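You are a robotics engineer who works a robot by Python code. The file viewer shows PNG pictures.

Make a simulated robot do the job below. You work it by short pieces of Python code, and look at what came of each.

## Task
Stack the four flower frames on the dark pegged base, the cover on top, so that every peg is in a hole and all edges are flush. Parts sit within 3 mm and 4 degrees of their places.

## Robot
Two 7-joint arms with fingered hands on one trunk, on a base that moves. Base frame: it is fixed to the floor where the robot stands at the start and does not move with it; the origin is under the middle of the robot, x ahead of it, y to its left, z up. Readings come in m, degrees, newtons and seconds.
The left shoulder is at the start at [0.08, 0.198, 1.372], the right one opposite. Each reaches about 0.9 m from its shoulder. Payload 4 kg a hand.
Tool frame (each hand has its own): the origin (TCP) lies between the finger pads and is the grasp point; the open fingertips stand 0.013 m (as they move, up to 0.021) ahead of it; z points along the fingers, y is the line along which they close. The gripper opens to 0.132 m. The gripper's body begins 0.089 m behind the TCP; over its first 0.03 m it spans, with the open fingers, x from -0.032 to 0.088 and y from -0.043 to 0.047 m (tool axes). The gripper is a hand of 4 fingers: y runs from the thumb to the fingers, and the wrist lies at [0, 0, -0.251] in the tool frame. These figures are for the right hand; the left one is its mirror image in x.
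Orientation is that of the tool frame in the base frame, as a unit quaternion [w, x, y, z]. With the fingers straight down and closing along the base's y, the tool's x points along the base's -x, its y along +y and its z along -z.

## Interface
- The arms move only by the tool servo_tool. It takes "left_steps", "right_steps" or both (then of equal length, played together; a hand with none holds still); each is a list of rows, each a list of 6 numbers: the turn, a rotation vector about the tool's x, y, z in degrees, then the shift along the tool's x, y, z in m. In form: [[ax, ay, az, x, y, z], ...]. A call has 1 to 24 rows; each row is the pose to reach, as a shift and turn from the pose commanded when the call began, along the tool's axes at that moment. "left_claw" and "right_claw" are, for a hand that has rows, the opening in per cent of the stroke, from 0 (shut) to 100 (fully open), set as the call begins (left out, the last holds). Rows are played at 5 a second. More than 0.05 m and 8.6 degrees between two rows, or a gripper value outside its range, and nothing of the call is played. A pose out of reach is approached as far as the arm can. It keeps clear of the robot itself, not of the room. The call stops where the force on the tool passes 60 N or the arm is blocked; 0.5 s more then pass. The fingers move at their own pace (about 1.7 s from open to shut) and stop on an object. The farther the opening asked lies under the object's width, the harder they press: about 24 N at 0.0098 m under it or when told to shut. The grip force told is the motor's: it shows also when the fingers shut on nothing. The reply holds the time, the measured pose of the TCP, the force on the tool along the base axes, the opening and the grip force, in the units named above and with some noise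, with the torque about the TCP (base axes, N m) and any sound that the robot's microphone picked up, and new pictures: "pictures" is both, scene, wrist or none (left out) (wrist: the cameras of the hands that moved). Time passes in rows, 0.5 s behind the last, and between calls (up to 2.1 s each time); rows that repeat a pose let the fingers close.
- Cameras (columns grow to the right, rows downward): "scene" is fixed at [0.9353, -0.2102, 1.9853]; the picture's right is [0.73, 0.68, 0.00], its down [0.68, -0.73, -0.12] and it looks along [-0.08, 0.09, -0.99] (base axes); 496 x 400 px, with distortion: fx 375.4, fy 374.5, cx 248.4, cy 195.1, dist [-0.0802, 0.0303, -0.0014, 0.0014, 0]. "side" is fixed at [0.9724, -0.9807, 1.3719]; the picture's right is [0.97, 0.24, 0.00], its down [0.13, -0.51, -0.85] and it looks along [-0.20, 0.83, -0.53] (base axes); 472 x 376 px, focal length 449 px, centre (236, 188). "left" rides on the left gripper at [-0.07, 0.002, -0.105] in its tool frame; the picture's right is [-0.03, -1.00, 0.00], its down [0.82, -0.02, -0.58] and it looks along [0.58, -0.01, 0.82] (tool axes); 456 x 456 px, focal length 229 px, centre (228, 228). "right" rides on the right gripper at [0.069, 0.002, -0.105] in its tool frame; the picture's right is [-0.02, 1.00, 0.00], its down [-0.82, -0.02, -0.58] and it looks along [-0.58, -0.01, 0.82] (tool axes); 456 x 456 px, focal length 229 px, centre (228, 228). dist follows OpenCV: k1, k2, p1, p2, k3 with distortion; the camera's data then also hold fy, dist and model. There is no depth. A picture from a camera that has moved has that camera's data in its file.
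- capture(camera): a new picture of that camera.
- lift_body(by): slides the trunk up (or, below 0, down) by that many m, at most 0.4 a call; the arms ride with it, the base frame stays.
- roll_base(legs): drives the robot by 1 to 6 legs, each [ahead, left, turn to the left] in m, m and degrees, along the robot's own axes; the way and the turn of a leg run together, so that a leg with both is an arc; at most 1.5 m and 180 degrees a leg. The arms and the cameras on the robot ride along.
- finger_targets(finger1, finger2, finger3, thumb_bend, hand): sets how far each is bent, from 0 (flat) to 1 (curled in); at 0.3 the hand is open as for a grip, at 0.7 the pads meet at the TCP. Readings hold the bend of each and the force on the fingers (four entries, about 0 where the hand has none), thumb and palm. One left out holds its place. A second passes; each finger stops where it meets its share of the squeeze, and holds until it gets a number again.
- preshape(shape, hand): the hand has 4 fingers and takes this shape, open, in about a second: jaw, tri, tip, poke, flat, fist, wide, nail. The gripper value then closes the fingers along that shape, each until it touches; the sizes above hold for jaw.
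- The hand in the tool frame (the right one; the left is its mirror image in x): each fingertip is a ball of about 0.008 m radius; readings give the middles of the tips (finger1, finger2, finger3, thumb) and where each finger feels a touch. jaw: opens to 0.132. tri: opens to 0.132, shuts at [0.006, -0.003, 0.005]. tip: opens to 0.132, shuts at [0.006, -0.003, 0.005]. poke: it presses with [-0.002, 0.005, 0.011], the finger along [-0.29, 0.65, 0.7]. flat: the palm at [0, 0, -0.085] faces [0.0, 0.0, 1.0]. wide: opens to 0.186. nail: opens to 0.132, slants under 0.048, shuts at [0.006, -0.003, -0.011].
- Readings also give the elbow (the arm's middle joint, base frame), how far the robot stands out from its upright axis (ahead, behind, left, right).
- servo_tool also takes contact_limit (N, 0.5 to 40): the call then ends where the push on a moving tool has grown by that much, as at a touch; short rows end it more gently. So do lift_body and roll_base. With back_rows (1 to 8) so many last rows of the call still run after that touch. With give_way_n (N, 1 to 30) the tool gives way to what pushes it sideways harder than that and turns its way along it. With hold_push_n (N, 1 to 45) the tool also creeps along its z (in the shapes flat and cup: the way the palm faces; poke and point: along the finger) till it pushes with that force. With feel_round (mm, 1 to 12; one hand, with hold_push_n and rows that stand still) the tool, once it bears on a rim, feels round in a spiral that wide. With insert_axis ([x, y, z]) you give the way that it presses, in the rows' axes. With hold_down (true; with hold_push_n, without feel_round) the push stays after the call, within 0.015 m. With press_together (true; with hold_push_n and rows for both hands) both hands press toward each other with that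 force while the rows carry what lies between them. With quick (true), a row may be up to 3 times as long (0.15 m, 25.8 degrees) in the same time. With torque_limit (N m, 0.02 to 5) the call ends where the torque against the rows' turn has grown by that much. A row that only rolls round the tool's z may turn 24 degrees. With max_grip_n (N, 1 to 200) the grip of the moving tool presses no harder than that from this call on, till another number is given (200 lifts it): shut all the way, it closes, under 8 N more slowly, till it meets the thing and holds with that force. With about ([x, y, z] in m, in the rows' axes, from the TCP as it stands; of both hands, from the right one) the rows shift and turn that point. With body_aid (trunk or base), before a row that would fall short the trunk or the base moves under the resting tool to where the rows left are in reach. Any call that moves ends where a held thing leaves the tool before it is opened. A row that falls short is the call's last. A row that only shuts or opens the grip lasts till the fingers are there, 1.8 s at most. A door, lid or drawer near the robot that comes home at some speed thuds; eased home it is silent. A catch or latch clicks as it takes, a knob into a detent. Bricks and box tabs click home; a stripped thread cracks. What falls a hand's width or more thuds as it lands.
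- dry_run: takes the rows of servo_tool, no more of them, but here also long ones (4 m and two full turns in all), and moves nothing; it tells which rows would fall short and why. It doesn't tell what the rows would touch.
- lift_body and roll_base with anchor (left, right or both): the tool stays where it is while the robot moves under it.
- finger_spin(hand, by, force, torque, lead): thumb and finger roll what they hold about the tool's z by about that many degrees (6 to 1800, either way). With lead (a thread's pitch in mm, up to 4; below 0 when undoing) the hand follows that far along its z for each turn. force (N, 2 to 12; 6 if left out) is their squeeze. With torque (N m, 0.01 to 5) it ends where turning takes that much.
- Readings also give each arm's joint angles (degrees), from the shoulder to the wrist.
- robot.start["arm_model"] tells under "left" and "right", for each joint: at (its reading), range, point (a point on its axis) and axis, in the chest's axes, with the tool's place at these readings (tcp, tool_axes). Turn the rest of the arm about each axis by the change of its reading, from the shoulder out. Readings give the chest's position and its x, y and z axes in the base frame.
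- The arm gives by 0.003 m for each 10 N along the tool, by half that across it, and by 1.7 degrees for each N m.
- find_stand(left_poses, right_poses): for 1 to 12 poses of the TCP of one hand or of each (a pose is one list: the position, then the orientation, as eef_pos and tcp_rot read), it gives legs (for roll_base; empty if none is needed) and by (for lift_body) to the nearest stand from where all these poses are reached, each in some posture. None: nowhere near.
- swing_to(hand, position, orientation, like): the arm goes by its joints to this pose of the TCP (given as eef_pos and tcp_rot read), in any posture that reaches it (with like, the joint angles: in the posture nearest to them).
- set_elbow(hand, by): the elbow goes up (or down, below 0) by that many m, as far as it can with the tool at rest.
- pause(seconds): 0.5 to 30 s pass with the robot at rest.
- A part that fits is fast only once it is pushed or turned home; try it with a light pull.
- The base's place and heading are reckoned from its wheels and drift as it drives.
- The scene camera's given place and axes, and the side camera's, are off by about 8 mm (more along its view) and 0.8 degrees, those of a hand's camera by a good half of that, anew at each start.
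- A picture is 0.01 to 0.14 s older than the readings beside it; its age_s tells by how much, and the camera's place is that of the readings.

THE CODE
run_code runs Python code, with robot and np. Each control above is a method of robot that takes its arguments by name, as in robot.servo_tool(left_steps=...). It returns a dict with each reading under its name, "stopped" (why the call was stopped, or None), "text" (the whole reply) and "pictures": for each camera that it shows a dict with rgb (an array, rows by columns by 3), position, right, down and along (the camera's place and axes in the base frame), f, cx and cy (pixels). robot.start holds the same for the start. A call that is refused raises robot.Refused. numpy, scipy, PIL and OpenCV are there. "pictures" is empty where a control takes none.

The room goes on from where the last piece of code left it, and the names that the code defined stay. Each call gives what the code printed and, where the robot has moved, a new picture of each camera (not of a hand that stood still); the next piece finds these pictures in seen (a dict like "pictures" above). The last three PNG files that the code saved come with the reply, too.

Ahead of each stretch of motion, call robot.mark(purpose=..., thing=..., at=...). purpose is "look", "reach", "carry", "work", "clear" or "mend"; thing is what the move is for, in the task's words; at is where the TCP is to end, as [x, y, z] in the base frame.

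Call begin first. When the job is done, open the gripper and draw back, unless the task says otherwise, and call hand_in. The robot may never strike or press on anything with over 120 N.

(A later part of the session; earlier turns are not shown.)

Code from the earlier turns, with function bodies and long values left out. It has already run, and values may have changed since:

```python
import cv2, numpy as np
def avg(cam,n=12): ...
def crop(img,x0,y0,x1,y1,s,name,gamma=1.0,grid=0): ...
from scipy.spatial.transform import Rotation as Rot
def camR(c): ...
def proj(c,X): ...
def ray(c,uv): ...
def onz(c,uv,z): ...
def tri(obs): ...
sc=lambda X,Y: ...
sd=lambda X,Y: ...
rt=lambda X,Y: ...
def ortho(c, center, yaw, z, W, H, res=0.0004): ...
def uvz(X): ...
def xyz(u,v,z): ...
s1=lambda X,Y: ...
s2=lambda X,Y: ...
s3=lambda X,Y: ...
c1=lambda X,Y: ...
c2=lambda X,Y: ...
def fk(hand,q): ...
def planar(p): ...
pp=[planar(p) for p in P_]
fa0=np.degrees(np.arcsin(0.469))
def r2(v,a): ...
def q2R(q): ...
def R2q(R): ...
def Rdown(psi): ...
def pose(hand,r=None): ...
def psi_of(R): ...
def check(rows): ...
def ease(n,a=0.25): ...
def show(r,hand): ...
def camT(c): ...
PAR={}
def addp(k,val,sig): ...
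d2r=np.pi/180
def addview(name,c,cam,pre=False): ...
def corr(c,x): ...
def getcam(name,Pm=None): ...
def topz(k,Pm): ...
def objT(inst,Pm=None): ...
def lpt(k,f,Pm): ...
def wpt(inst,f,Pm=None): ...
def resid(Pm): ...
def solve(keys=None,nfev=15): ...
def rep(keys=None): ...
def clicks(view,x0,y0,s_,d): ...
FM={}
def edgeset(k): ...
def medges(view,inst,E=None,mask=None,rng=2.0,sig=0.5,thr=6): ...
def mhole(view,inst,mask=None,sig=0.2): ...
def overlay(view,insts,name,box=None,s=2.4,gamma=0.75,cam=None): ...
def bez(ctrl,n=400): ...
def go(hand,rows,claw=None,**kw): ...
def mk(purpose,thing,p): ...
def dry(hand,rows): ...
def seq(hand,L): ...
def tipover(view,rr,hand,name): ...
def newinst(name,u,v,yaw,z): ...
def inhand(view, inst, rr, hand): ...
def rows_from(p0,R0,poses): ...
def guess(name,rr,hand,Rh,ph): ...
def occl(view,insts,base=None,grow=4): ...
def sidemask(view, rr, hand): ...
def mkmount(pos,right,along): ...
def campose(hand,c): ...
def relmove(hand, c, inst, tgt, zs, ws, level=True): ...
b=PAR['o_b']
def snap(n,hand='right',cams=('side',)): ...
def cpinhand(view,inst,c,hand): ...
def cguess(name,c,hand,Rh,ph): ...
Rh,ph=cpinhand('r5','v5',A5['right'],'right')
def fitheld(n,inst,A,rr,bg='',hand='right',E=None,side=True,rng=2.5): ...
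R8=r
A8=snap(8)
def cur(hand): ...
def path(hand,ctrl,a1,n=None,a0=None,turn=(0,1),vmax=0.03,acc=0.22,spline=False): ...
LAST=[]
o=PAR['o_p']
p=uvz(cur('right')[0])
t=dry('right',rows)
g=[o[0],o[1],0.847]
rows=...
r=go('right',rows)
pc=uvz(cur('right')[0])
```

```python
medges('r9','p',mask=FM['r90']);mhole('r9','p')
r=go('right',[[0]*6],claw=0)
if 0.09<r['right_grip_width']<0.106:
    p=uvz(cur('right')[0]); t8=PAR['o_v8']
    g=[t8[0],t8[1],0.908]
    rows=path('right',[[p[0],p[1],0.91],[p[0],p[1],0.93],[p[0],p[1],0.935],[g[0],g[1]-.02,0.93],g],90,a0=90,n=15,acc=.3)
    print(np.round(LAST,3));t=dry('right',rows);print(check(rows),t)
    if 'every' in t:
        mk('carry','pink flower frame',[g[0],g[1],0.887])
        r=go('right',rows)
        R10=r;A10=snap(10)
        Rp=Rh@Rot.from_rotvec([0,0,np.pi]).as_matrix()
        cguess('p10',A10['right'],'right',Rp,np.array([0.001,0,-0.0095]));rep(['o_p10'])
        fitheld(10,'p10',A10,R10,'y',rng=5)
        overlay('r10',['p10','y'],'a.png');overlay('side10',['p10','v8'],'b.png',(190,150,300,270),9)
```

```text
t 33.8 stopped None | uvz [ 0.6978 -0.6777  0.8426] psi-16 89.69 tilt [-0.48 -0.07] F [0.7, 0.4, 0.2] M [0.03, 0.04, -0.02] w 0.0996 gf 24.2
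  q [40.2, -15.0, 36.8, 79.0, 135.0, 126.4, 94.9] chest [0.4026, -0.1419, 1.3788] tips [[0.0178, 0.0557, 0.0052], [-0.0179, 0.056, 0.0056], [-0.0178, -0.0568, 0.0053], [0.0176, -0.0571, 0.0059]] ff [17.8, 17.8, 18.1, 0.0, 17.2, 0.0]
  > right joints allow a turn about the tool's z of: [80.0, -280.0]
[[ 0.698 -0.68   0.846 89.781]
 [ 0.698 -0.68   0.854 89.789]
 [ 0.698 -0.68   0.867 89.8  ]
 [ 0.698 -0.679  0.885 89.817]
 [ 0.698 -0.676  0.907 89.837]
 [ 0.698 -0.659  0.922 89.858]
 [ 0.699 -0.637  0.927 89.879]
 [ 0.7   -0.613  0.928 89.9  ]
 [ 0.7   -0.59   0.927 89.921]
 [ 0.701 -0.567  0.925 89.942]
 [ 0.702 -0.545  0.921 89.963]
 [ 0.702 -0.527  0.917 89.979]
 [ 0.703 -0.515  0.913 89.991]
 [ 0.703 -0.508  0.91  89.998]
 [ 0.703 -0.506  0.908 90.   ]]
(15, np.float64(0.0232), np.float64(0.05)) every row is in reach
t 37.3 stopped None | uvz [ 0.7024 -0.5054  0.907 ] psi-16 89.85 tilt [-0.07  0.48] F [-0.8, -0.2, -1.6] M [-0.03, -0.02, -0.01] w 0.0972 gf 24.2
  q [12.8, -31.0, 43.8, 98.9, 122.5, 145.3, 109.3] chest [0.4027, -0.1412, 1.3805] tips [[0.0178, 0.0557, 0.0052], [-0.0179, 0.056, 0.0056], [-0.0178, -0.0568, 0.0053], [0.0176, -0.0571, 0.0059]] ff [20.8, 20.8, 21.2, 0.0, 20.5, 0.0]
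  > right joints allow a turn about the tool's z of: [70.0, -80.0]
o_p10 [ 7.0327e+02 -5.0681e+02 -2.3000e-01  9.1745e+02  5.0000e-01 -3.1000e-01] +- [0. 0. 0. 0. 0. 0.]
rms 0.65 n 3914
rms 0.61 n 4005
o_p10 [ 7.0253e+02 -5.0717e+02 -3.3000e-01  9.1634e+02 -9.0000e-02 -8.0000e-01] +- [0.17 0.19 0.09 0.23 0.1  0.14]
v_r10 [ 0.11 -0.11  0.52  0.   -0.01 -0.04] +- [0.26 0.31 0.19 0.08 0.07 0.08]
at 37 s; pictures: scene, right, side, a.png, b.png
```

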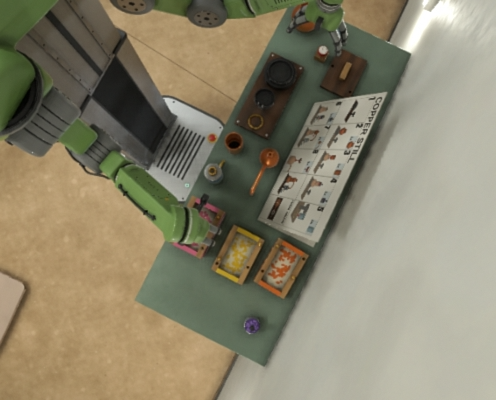

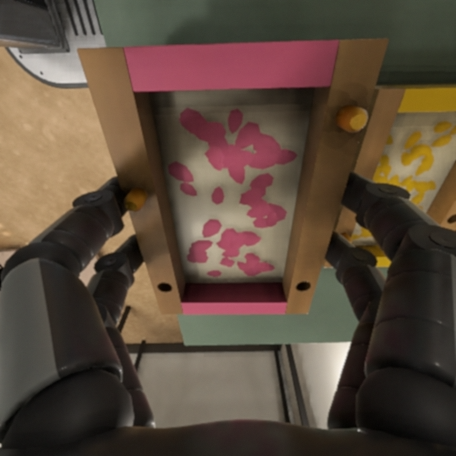

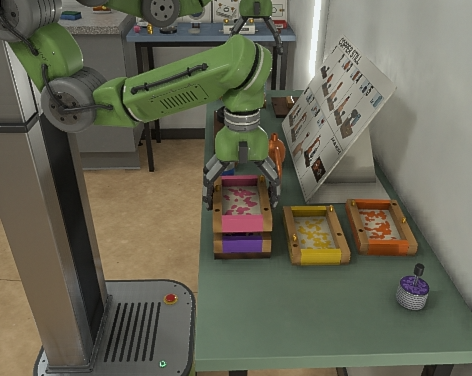

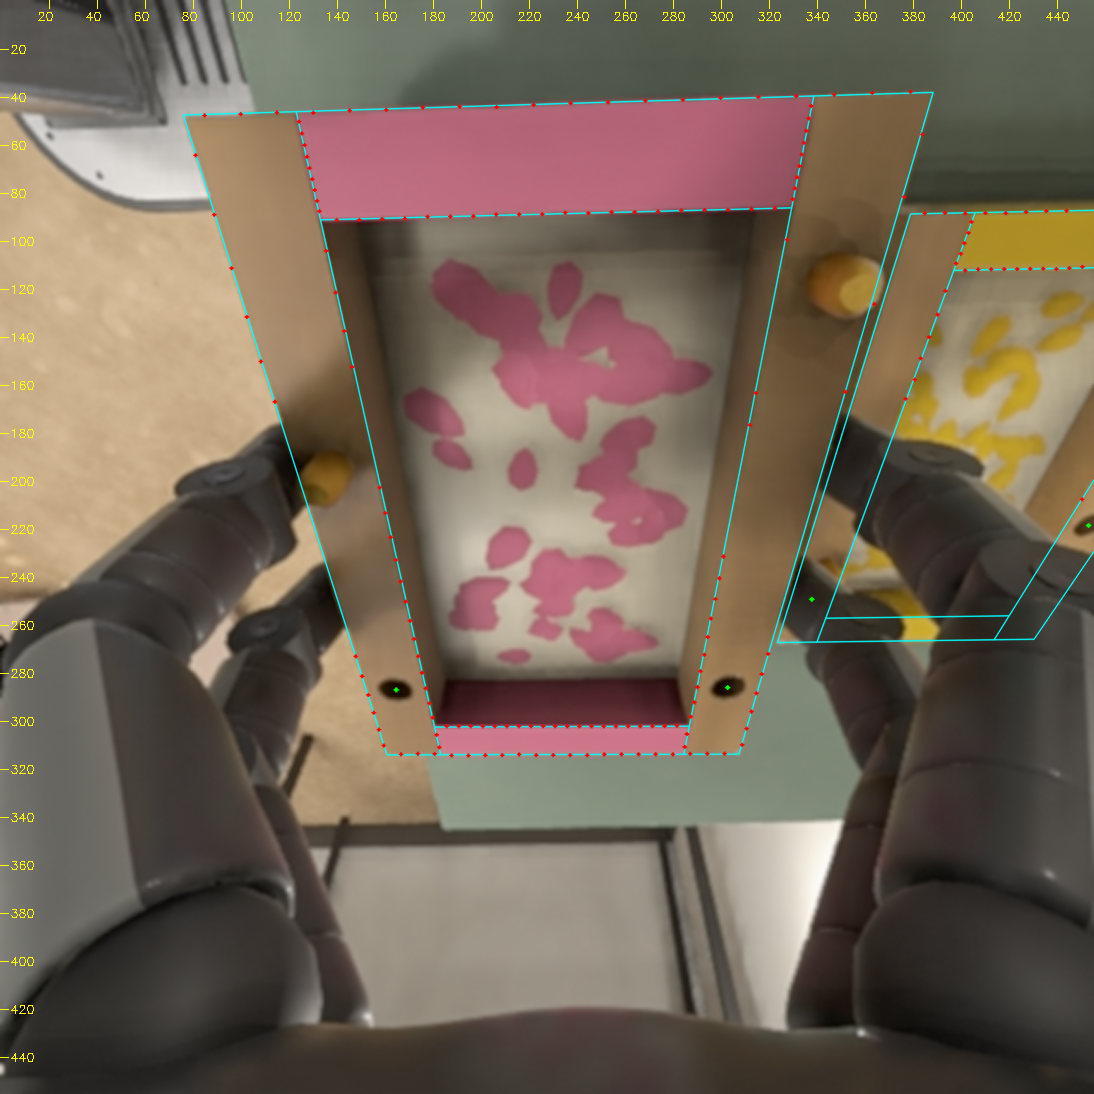

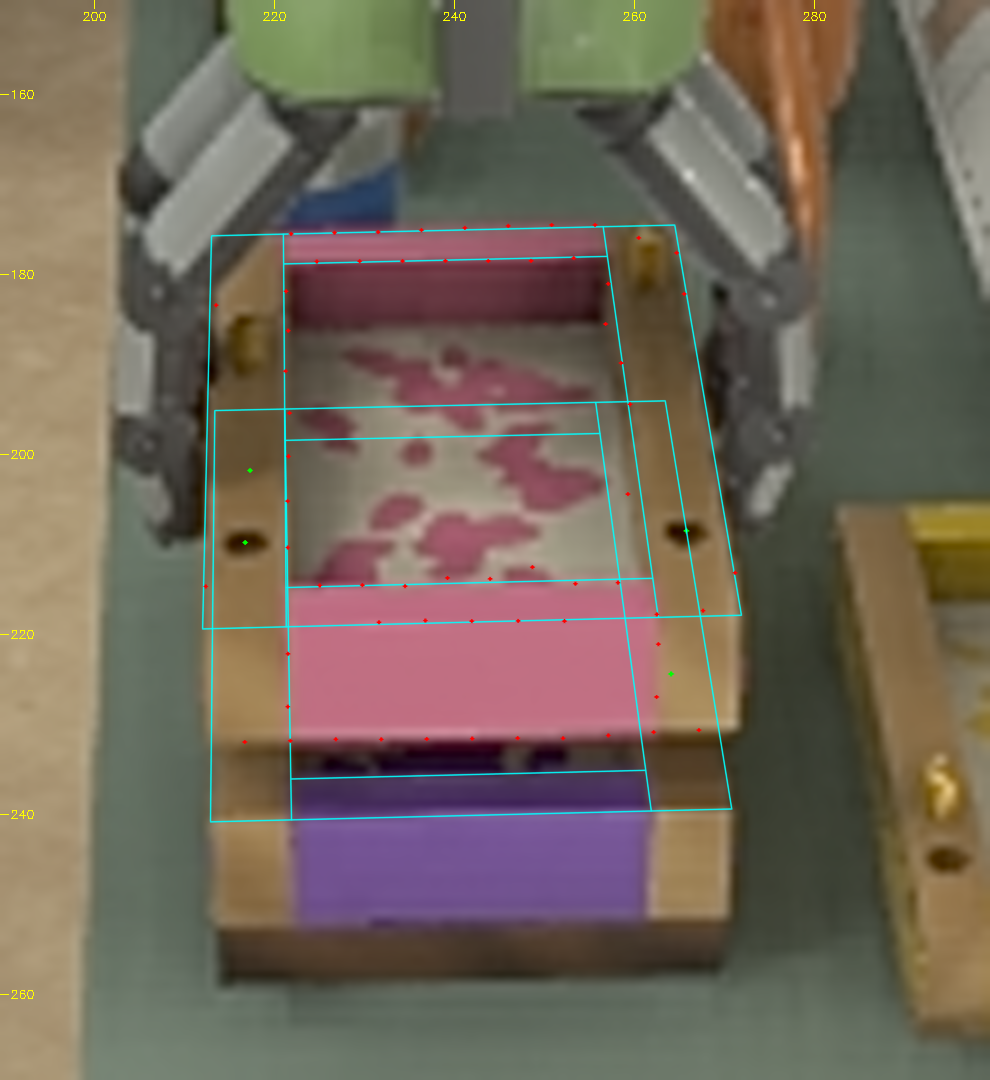

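```python
TG=np.array([0.7026,-0.5066,0.0])
zs=0.9163-np.array([.002,.005,.008,.011,.014,.017,.019,.021,.0225,.024,.025])
rows=relmove('right',A10['right'],'p10',TG,zs,[.5,1]+[1]*9)
r=go('right',rows,contact_limit=9)
Rh,ph=cpinhand('r10','p10',A10['right'],'right')
R11=r;A11=snap(11);cguess('p11',A11['right'],'right',Rh,ph);rep(['o_p11'])
fitheld(11,'p11',A11,R11,'y')
overlay('side11',['p11'],'b.png',(190,150,300,270),9)
```

```text
corr mm [0.07 0.57] deg [0.09 0.8  0.33] top z 0.9163
t 39.9 stopped stopped in row 10 (right hand): the force on the tool changed by as much as was asked; the commanded pose now lies on the row's line, as far along as the tool got | uvz [ 0.7045 -0.5049  0.8879] psi-16 90.26 tilt [-0.57  0.  ] F [1.0, -1.5, -1.7] M [0.02, 0.01, -0.06] w 0.0967 gf 24.1
  q [12.0, -28.8, 39.4, 98.4, 125.2, 141.2, 112.6] chest [0.4028, -0.1413, 1.3804] tips [[0.0178, 0.0557, 0.0052], [-0.0179, 0.056, 0.0056], [-0.0179, -0.0578, 0.0043], [0.0174, -0.0579, 0.0061]] ff [21.9, 21.8, 21.7, 0.0, 21.0, 0.0]
  > right joints allow a turn about the tool's z of: [70.0, -130.0]
  > stopped in row 10 (right hand): the force on the tool changed by as much as was asked; the commanded pose now lies on the row's line, as far along as the tool got
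o_p11 [ 7.0281e+02 -5.0574e+02  1.7000e-01  8.9695e+02 -4.0000e-01 -7.0000e-02] +- [0. 0. 0. 0. 0. 0.]
rms 0.6 n 4165
rms 0.6 n 4251
o_p11 [ 7.0287e+02 -5.0575e+02  1.8000e-01  8.9696e+02 -2.1000e-01 -2.0000e-01] +- [0.17 0.17 0.09 0.23 0.1  0.15]
v_r11 [ 0.06 -0.09 -0.04  0.01  0.05 -0.01] +- [0.28 0.29 0.18 0.08 0.08 0.08]
at 40 s; pictures: scene, right, side, b.png
```

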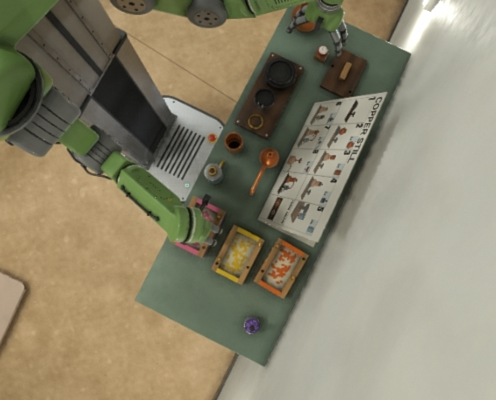

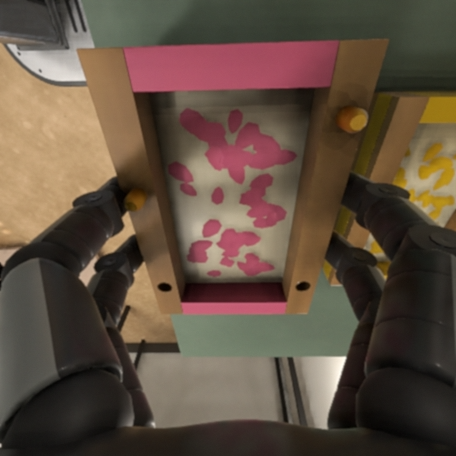

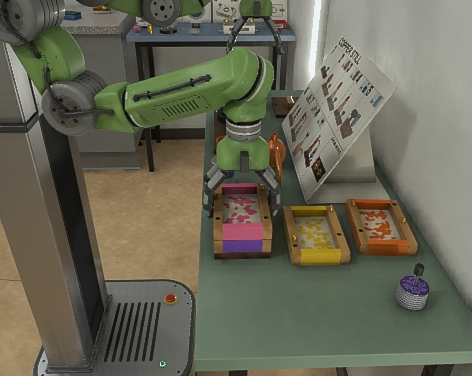

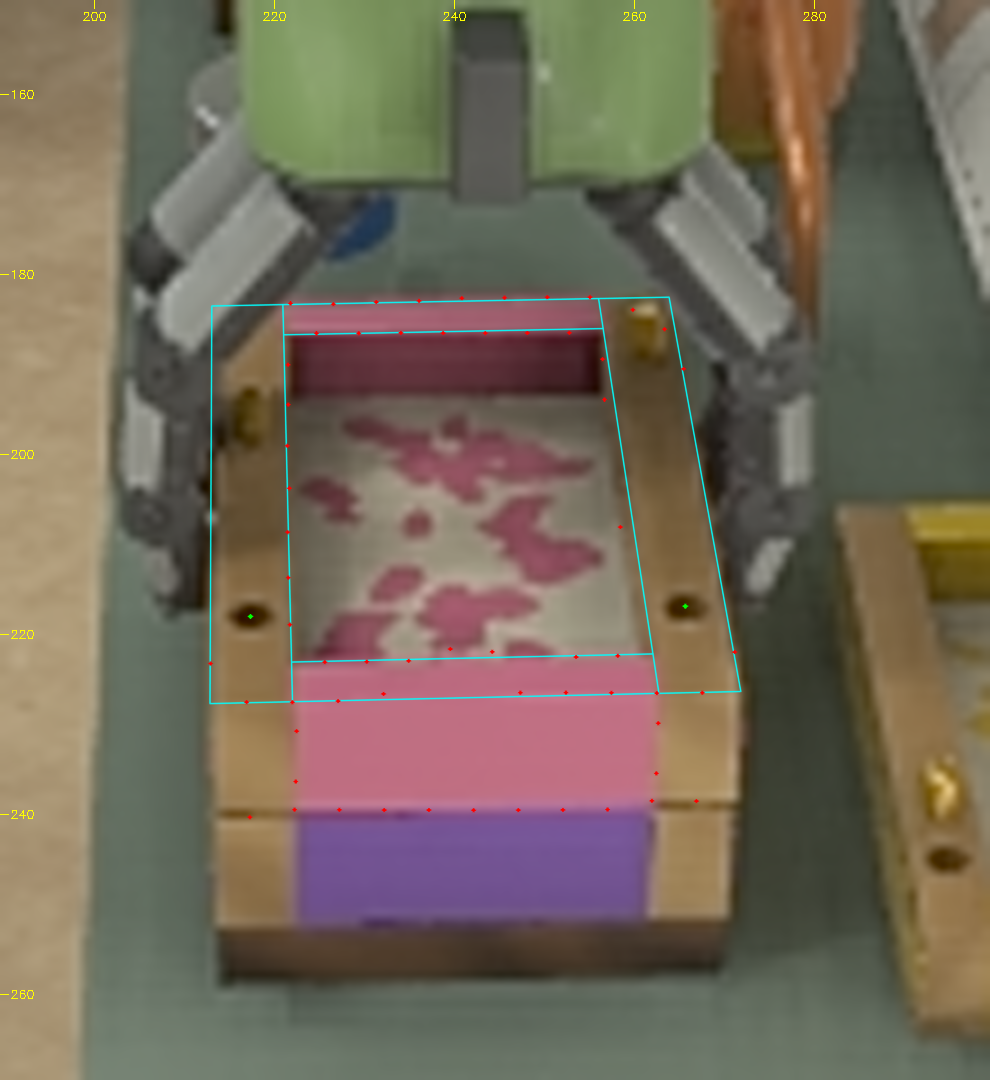

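```python
p=uvz(cur('right')[0])
mk('clear','pink flower frame',p)
r=go('right',[[0]*6],claw=88)
o=PAR['o_y'];p=uvz(cur('right')[0]);g=[o[0],o[1],0.877]
rows=path('right',[[p[0],p[1],0.96],[p[0],p[1],0.97],[p[0],p[1],0.97],[o[0],o[1],0.97],[o[0],o[1],0.97],[o[0],o[1],0.96],[o[0],o[1],0.93],g],90+o[2]/d2r,a0=90,n=15,acc=.3)
print(np.round(LAST,3));t=dry('right',rows);print(check(rows),t)
```

```text
t 41.2 stopped None | uvz [ 0.7035 -0.5052  0.887 ] psi-16 90.26 tilt [-0.73 -0.02] F [0.3, 0.6, 0.4] M [-0.01, -0.01, -0.01] w 0.1154 gf 0.0
  q [11.9, -28.8, 39.3, 98.4, 125.2, 141.1, 112.7] chest [0.4026, -0.1411, 1.3805] tips [[0.0179, 0.0661, 0.0057], [-0.0185, 0.0666, 0.0054], [-0.0177, -0.0665, 0.0049], [0.018, -0.0666, 0.0062]] ff [0.1, 0.0, 0.0, 0.0, 0.1, 0.1]
  > right joints allow a turn about the tool's z of: [70.0, -130.0]
[[ 0.703 -0.506  0.89  90.223]
 [ 0.703 -0.506  0.899 90.194]
 [ 0.703 -0.506  0.914 90.147]
 [ 0.704 -0.506  0.934 90.081]
 [ 0.715 -0.508  0.957 89.998]
 [ 0.74  -0.512  0.965 89.913]
 [ 0.766 -0.516  0.967 89.829]
 [ 0.792 -0.52   0.967 89.744]
 [ 0.818 -0.524  0.963 89.659]
 [ 0.839 -0.527  0.949 89.574]
 [ 0.844 -0.528  0.924 89.491]
 [ 0.844 -0.528  0.903 89.425]
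 [ 0.844 -0.528  0.889 89.378]
 [ 0.844 -0.528  0.88  89.35 ]
 [ 0.844 -0.528  0.877 89.341]]
(15, np.float64(0.0265), np.float64(0.11)) every row is in reach
at 41 s; pictures: scene, right, side
```

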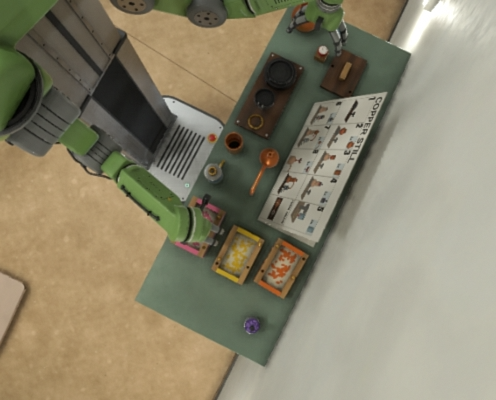

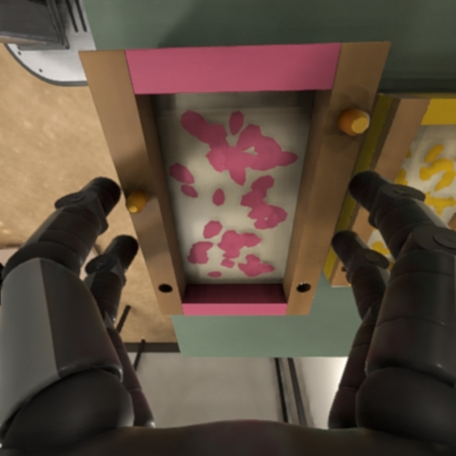

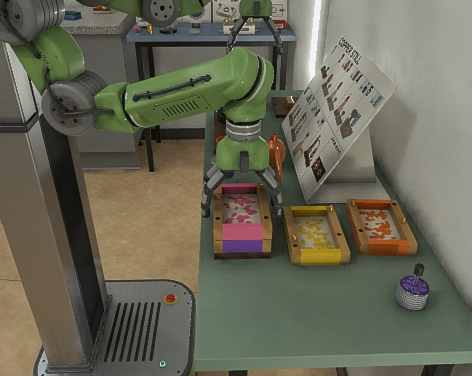

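```python
A12=snap(12);R12=r
H=0.955
rows=path('right',[[p[0],p[1],H-.01],[p[0],p[1],H],[p[0],p[1],H],[o[0],o[1],H],[o[0],o[1],H],[o[0],o[1],H-.005],[o[0],o[1],0.93],g],90+o[2]/d2r,a0=90,n=14,acc=.3)
mk('reach','yellow flower frame',[o[0],o[1],0.846])
r=go('right',rows)
R13=r;A13=snap(13)
print(uvz(cur('right')[0])-g)
cguess('p12',A12['right'],'right',Rh,ph);medges('r12','p12',mask=FM['r90']);mhole('r12','p12');medges('side12','p12',mask=sidemask('side12',R12,'right'),rng=1.5)
m=occl('r12',['p12'],FM['r90']);medges('r12','y',mask=m)
for k in 'yo': medges('r13',k,mask=FM['r90']);mhole('r13',k,FM['r90'])
solve(['v_r13','v_r12','o_p12']);rep(['v_r13','v_r12','o_p12'])
overlay('r13',['y','o','p12'],'a.png');overlay('side13',['y','o','p12'],'b.png',(200,150,420,290),5)
```

```text
t 44.4 stopped None | uvz [ 0.8448 -0.5262  0.8784] psi-16 89.37 tilt [-0.04  0.32] F [0.3, 0.1, -0.2] M [0.01, -0.01, -0.01] w 0.1154 gf 0.0
  q [11.0, 2.7, 26.6, 76.3, 131.0, 133.6, 120.1] chest [0.4035, -0.141, 1.3797] tips [[0.0179, 0.0661, 0.0057], [-0.0185, 0.0666, 0.0054], [-0.0177, -0.0665, 0.0049], [0.018, -0.0666, 0.0062]] ff [0.0, 0.0, 0.0, 0.1, 0.1, 0.0]
  > right joints allow a turn about the tool's z of: [50.0, -310.0]
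[0.00135684 0.00048148 0.00161312]
rms 0.59 n 4637
v_r13 [-0.24  0.15  0.47  0.   -0.04 -0.07] +- [0.2  0.2  0.1  0.07 0.07 0.05]
v_r12 [-0.02 -0.06 -0.39  0.03  0.06  0.04] +- [0.27 0.29 0.2  0.08 0.08 0.08]
o_p12 [ 7.0302e+02 -5.0540e+02 -0.0000e+00  8.9693e+02 -1.4000e-01 -1.2000e-01] +- [0.18 0.18 0.1  0.24 0.15 0.16]
at 44 s; pictures: scene, right, side, a.png, b.png
```

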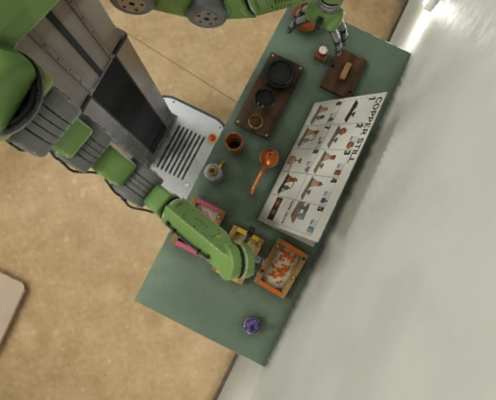

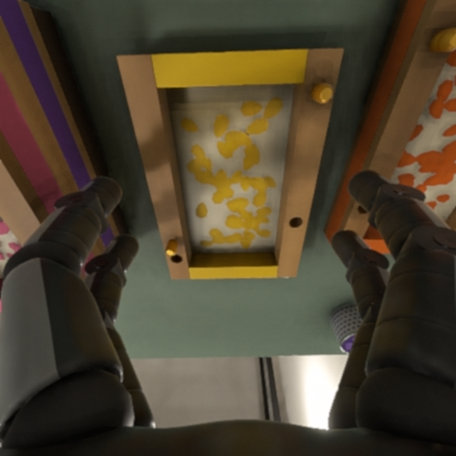

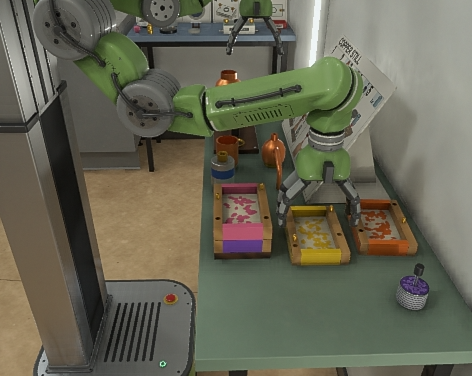

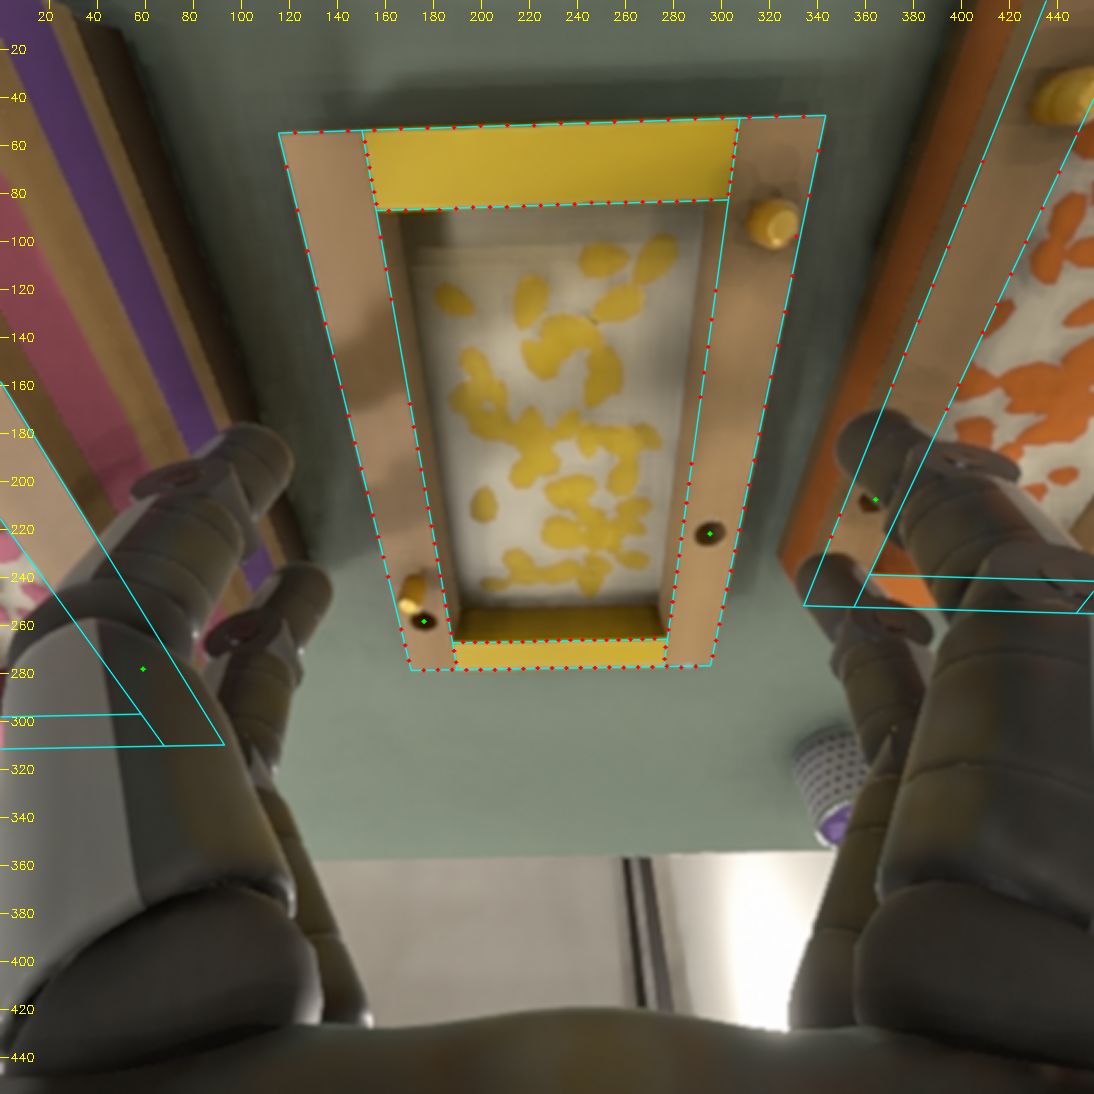

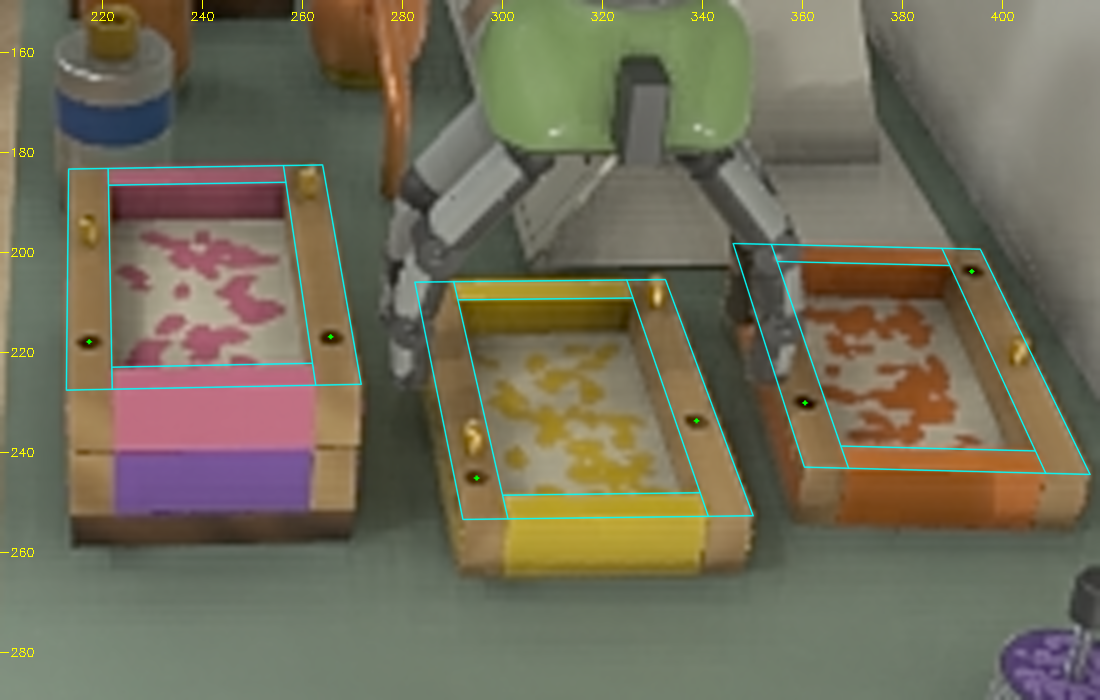

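```python
g=[o[0]-.0004,o[1],0.845]
rows=path('right',[[g[0],g[1],0.87],[g[0],g[1],0.86],g],90+o[2]/d2r,a0=90,n=6,turn=(0,.5),acc=.25)
r=go('right',rows,contact_limit=5)
print(uvz(cur('right')[0])-g)
if r['stopped'] is None:
    r=go('right',[[0]*6],claw=0)
    if 0.09<r['right_grip_width']<0.106:
        p=uvz(cur('right')[0])
        mk('carry','yellow flower frame',[TG[0],TG[1],0.917])
        rows=path('right',[[p[0],p[1],0.943]],90+o[2]/d2r,a0=90,n=7,acc=.35)
        r=go('right',rows)
        R14=r;A14=snap(14)
        g=[0.7028,-0.506,0.937]
        rows=path('right',[[0.82,-0.53,0.952],[0.73,-0.51,0.952],g],270,a0=90,n=24,acc=.1);print(check(rows),dry('right',rows))
```

```text
t 46.3 stopped None | uvz [ 0.8417 -0.5268  0.844 ] psi-16 89.37 tilt [0.16 0.02] F [-0.5, 0.5, -0.7] M [0.0, -0.03, -0.02] w 0.1154 gf 0.1
  q [11.0, 3.9, 21.5, 75.2, 136.1, 125.0, 125.6] chest [0.4035, -0.1411, 1.3797] tips [[0.0179, 0.0661, 0.0057], [-0.0185, 0.0666, 0.0054], [-0.0177, -0.0665, 0.0049], [0.018, -0.0666, 0.0062]] ff [0.1, 0.0, 0.1, 0.1, 0.0, 0.0]
  > right joints allow a turn about the tool's z of: [40.0, -300.0]
[-0.00021247 -0.00045396 -0.00046546]
t 47.6 stopped None | uvz [ 0.8418 -0.5268  0.844 ] psi-16 89.37 tilt [ 0.18 -0.14] F [0.2, 0.2, 0.3] M [0.02, 0.0, -0.02] w 0.0991 gf 23.3
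  q [11.0, 3.8, 21.5, 75.3, 136.1, 125.0, 125.6] chest [0.4035, -0.1411, 1.3797] tips [[0.0185, 0.0562, 0.0059], [-0.0177, 0.0565, 0.0059], [-0.0187, -0.0582, 0.0046], [0.0182, -0.0581, 0.0064]] ff [18.1, 18.0, 19.2, 0.0, 16.6, 0.1]
  > right joints allow a turn about the tool's z of: [40.0, -300.0]
t 49.4 stopped None | uvz [ 0.8427 -0.527   0.9432] psi-16 89.27 tilt [-0.25  0.05] F [-0.8, -0.1, -2.4] M [0.03, -0.02, 0.02] w 0.0963 gf 24.1
  q [10.9, -0.8, 39.7, 75.0, 116.9, 151.6, 106.4] chest [0.4036, -0.1411, 1.3797] tips [[0.0185, 0.0562, 0.0059], [-0.0176, 0.0557, 0.0051], [-0.0181, -0.0571, 0.0055], [0.0185, -0.0568, 0.0044]] ff [21.7, 21.8, 22.0, 0.0, 21.4, 0.1]
  > right joints allow a turn about the tool's z of: [70.0, -300.0]
(24, np.float64(0.0067), np.float64(8.37)) every row is in reach
at 49 s; pictures: scene, right, side
```

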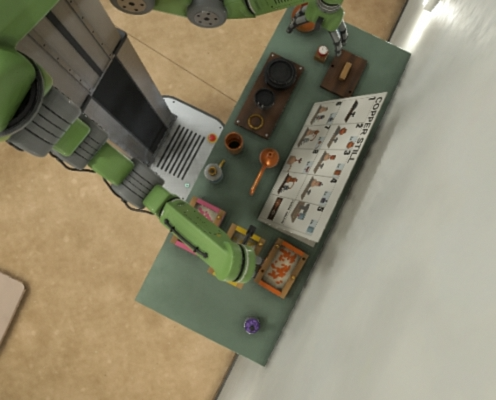

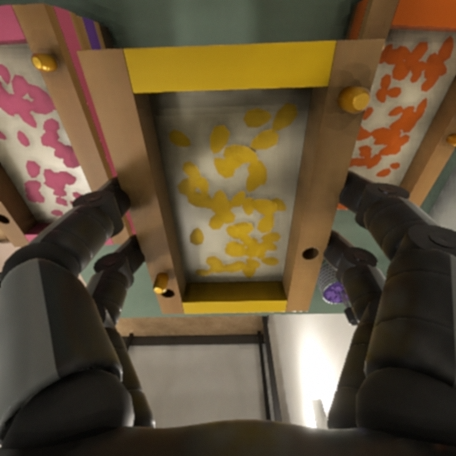

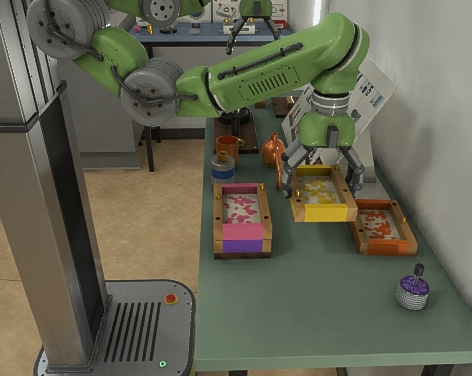

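```python
cguess('y14',A14['right'],'right',Rh,ph+np.array([0,0,.001]))
for it in range(2):
    medges('r14','y14',mask=FM['held'],rng=4 if it==0 else 2);mhole('r14','y14');solve(['o_y14'])
m=occl('r14',['y14'],FM['held'])
for k in('p12','o'): medges('r14',k,mask=m);mhole('r14',k,m)
solve(['o_y14','v_r14']);rep(['o_y14','v_r14'])
Rh,ph=cpinhand('r14','y14',A14['right'],'right');print(ph)
r=go('right',rows)
R15=r;A15=snap(15);cguess('y15',A15['right'],'right',Rh,ph);rep(['o_y15'])
fitheld(15,'y15',A15,R15,['o'])
overlay('r15',['y15','o'],'a.png');overlay('side15',['y15','p12'],'b.png',(190,140,300,270),8)
```

```text
rms 0.6 n 4795
rms 0.59 n 4796
rms 0.6 n 4864
o_y14 [ 8.4256e+02 -5.2711e+02 -4.9000e-01  9.5021e+02 -4.5000e-01  2.2000e-01] +- [0.2  0.13 0.06 0.15 0.11 0.19]
v_r14 [-0.4  -0.3  -0.14 -0.19 -0.02  0.03] +- [0.27 0.22 0.14 0.07 0.05 0.05]
[ 0.00053002 -0.00079468 -0.00788698]
t 53.6 stopped stopped in row 19 (right hand): the arm was blocked (arm near the robot's body); the commanded pose is now the measured one | uvz [ 0.738  -0.5116  0.9465] psi-16 -135.33 tilt [-0.26 -0.02] F [-0.5, 0.3, -1.7] M [-0.04, 0.04, 0.01] w 0.0963 gf 24.2
  q [12.0, -39.8, 74.5, 73.8, 126.6, 139.2, -20.2] chest [0.4032, -0.1407, 1.3833] tips [[0.0185, 0.0562, 0.0059], [-0.0176, 0.0557, 0.0051], [-0.0181, -0.0571, 0.0055], [0.0185, -0.0568, 0.0044]] ff [21.7, 21.8, 22.1, 0.0, 21.5, 0.1]
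  > right joints allow a turn about the tool's z of: [210.0, -10.0]
  > stops so far: 1
  > stopped in row 19 (right hand): the arm was blocked (arm near the robot's body); the commanded pose is now the measured one
o_y15 [ 7.3882e+02 -5.1443e+02  1.3471e+02  9.5444e+02 -2.8000e-01 -1.4000e-01] +- [0. 0. 0. 0. 0. 0.]
rms 0.6 n 5033
rms 0.6 n 5104
o_y15 [ 7.3852e+02 -5.1419e+02  1.3483e+02  9.5373e+02 -2.5000e-01  3.0000e-02] +- [0.23 0.33 0.08 0.25 0.09 0.17]
v_r15 [ 0.02 -0.37  0.59  0.01  0.1  -0.05] +- [0.33 0.25 0.34 0.06 0.06 0.08]
at 54 s; pictures: scene, right, side, a.png, b.png
```

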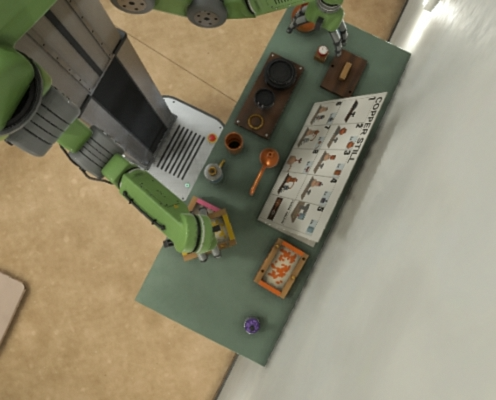

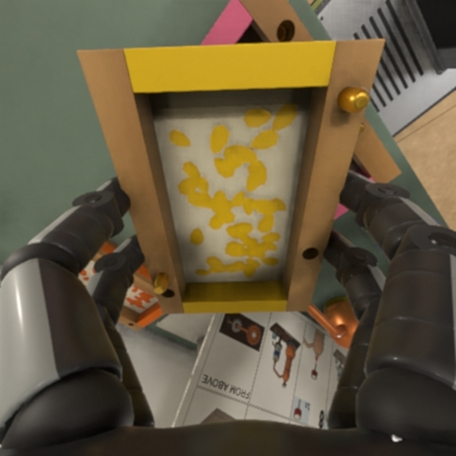

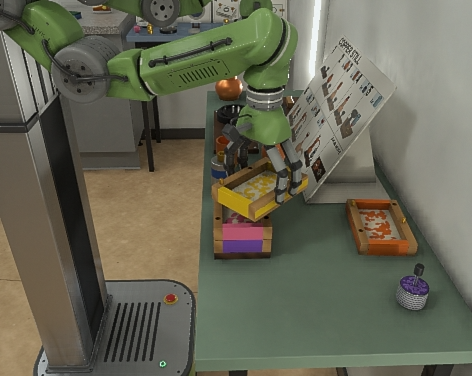

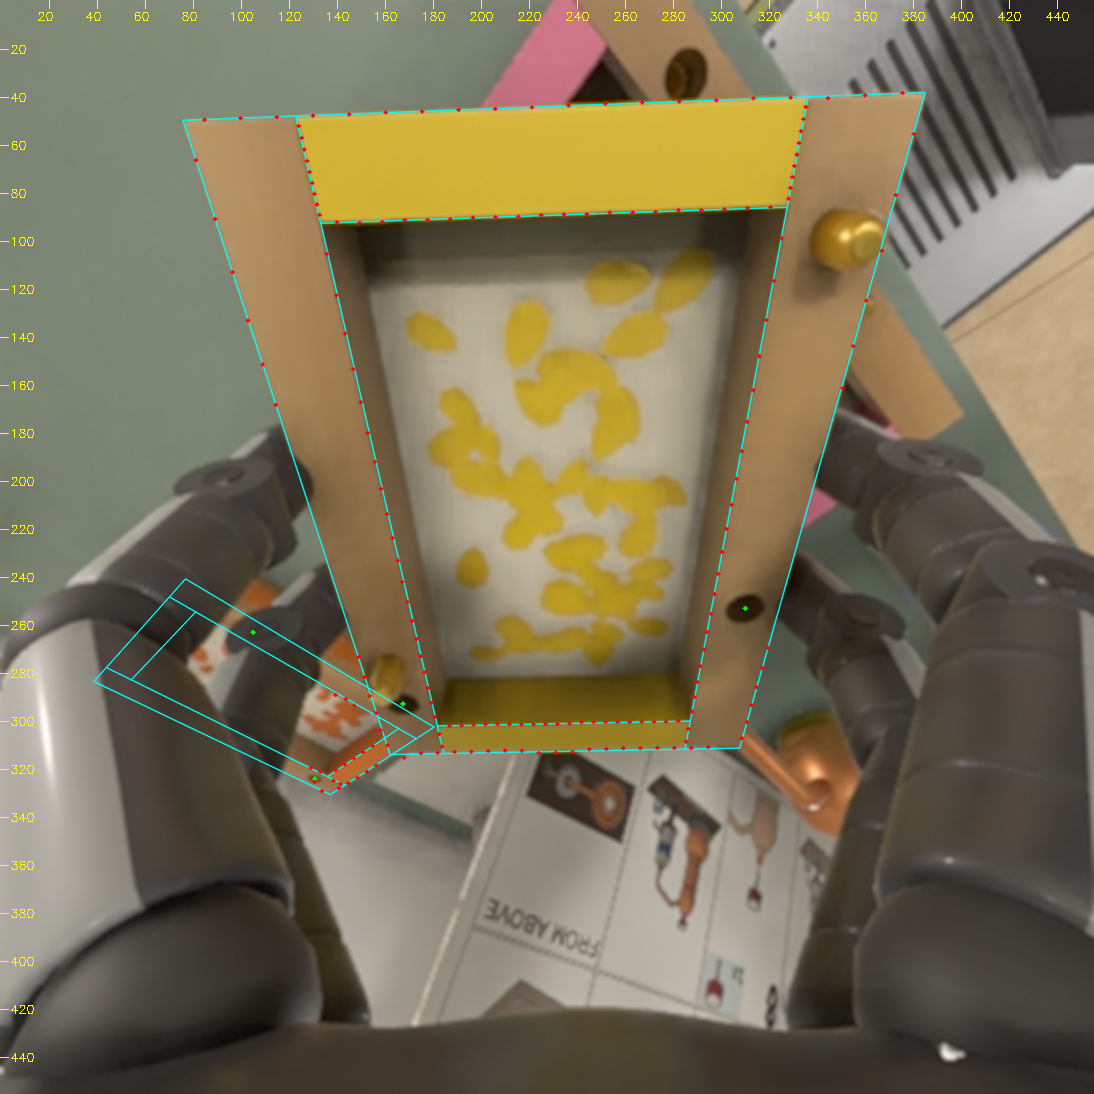

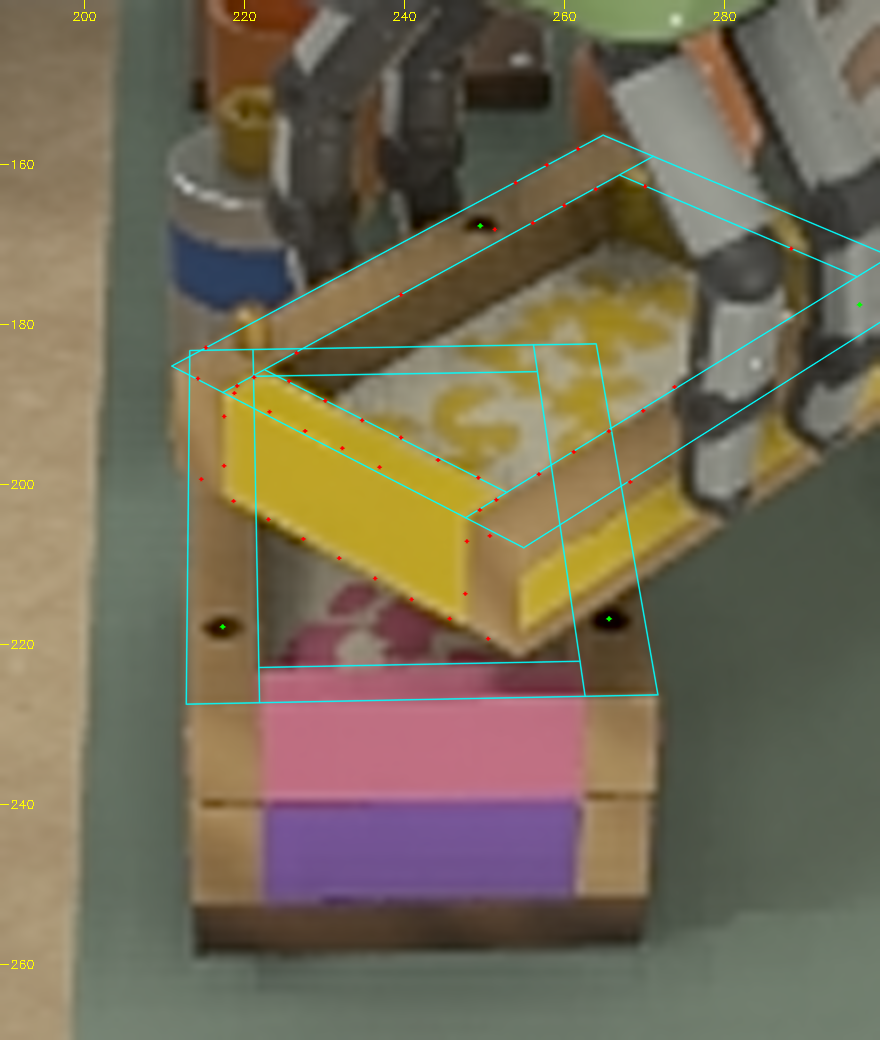

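```python
ch=uvz(np.array(r['chest position']));print(ch,r['trunk travel left (down, up)'],r['right_elbow'])
sh=ch+np.array([0.0773,-0.197,0])
def postures(u,v,z,dz=0):
    d=np.hypot(u-sh[0],v-sh[1]);h=z+0.251-sh[2]-dz
    out=[]
    for f in (28,24,20,16,12,8,0,-10,-20):
        e=np.array([d,h])-r2(L_[2],f-fa0); l1,l2=np.linalg.norm(L_[0]),np.linalg.norm(L_[1]); D=np.linalg.norm(e)
        if D>l1+l2: continue
        al=np.degrees(np.arctan2(e[1],e[0])-np.arccos((l1*l1+D*D-l2*l2)/(2*l1*D)))
        a1=al-np.degrees(np.arctan2(L_[0][1],L_[0][0])); j3=r2(L_[0],a1); be=np.degrees(np.arctan2(*(e-j3)[::-1]))
        a2=be-np.degrees(np.arctan2(L_[1][1],L_[1][0]))
        out.append((f,round(a1-47,1),round(a2-a1+95.12,1),round(f-fa0-a2+69.73,1),round(sh[2]+dz+e[1],3)))
    return [tuple(map(float,x)) for x in out]
L_=[pp[2]-pp[1],pp[3]-pp[2],pp[5]-pp[3]]
for a in [(0.738,-0.5116,0.9465,0),(0.7028,-0.506,0.937,0),(0.7028,-0.506,0.965,0),(0.7028,-0.506,0.937,.03),(0.7028,-0.506,0.965,.045),(0.7028,-0.506,0.98,.045),(0.978,-0.5057,0.845,0),(0.978,-0.5057,0.845,.03),(0.978,-0.5057,0.845,.045)]:
    print(a,postures(*a))
g=[0.7028,-0.506,0.937]
rows=path('right',[[0.715,-0.508,0.943],g],270,a0=225,n=8,acc=.25);print(check(rows),dry('right',rows))
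```

```text
[ 0.34879854 -0.2463865   1.3833    ] [-0.793, 0.047] [0.5489, -0.3106, 1.1367]
(0.738, -0.5116, 0.9465, 0) [(28.0, -22.5, 44.6, 95.8, 1.086), (24.0, -30.3, 58.0, 86.2, 1.106), (20.0, -37.0, 69.5, 77.3, 1.127), (16.0, -42.9, 80.0, 68.8, 1.148), (12.0, -48.2, 89.6, 60.5, 1.169), (8.0, -52.9, 98.7, 52.1, 1.191), (0.0, -59.8, 115.3, 34.3, 1.234), (-10.0, -60.6, 133.5, 7.0, 1.286), (-20.0, -39.0, 145.7, -36.8, 1.336)]
(0.7028, -0.506, 0.937, 0) [(28.0, -26.4, 38.8, 105.4, 1.077), (24.0, -34.9, 52.8, 96.0, 1.097), (20.0, -42.3, 64.7, 87.5, 1.117), (16.0, -49.0, 75.3, 79.6, 1.139), (12.0, -55.2, 85.1, 71.9, 1.16), (8.0, -60.8, 94.3, 64.4, 1.181), (0.0, -70.8, 111.4, 49.2, 1.224), (-10.0, -79.3, 131.1, 28.1, 1.276), (-20.0, -74.9, 148.3, -3.6, 1.326)]
(0.7028, -0.506, 0.965, 0) [(28.0, -36.0, 57.6, 96.2, 1.105), (24.0, -43.2, 68.7, 88.4, 1.125), (20.0, -49.9, 78.8, 81.0, 1.145), (16.0, -56.2, 88.2, 73.9, 1.167), (12.0, -62.1, 97.1, 66.9, 1.188), (8.0, -67.7, 105.6, 60.0, 1.209), (0.0, -77.9, 121.8, 45.9, 1.252), (-10.0, -86.9, 140.8, 26.0, 1.304), (-20.0, -74.5, 157.6, -13.2, 1.354)]
(0.7028, -0.506, 0.937, 0.03) [(28.0, -8.3, 3.2, 123.0, 1.077), (24.0, -23.4, 30.4, 106.9, 1.097), (20.0, -32.8, 46.6, 96.1, 1.117), (16.0, -40.5, 59.6, 86.8, 1.139), (12.0, -47.2, 70.9, 78.2, 1.16), (8.0, -53.2, 81.2, 69.9, 1.181), (0.0, -63.4, 99.7, 53.6, 1.224), (-10.0, -72.2, 120.2, 31.8, 1.276), (-20.0, -71.5, 138.0, 3.4, 1.326)]
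(0.7028, -0.506, 0.965, 0.045) [(28.0, -18.5, 23.2, 113.1, 1.105), (24.0, -28.9, 41.2, 101.6, 1.125), (20.0, -37.2, 55.0, 92.1, 1.145), (16.0, -44.3, 66.7, 83.5, 1.167), (12.0, -50.7, 77.3, 75.3, 1.188), (8.0, -56.6, 87.0, 67.4, 1.209), (0.0, -66.6, 104.9, 51.6, 1.252), (-10.0, -75.2, 125.0, 30.1, 1.304), (-20.0, -73.2, 142.5, 0.5, 1.354)]
(0.7028, -0.506, 0.98, 0.045) [(28.0, -25.6, 37.2, 106.2, 1.12), (24.0, -34.3, 51.6, 96.6, 1.14), (20.0, -41.8, 63.6, 88.0, 1.16), (16.0, -48.5, 74.4, 80.0, 1.182), (12.0, -54.7, 84.2, 72.3, 1.203), (8.0, -60.3, 93.5, 64.7, 1.224), (0.0, -70.3, 110.7, 49.5, 1.267), (-10.0, -78.8, 130.4, 28.3, 1.319), (-20.0, -74.7, 147.6, -3.1, 1.369)]
(0.978, -0.5057, 0.845, 0) [(-10.0, 37.5, 17.8, 24.6, 1.184), (-20.0, 41.1, 29.0, -0.3, 1.234)]
(0.978, -0.5057, 0.845, 0.03) [(-20.0, 46.0, 10.4, 13.5, 1.234)]
(0.978, -0.5057, 0.845, 0.045) []
(8, np.float64(0.0063), np.float64(7.59)) every row is in reach
at 54 s; pictures: scene, side
```

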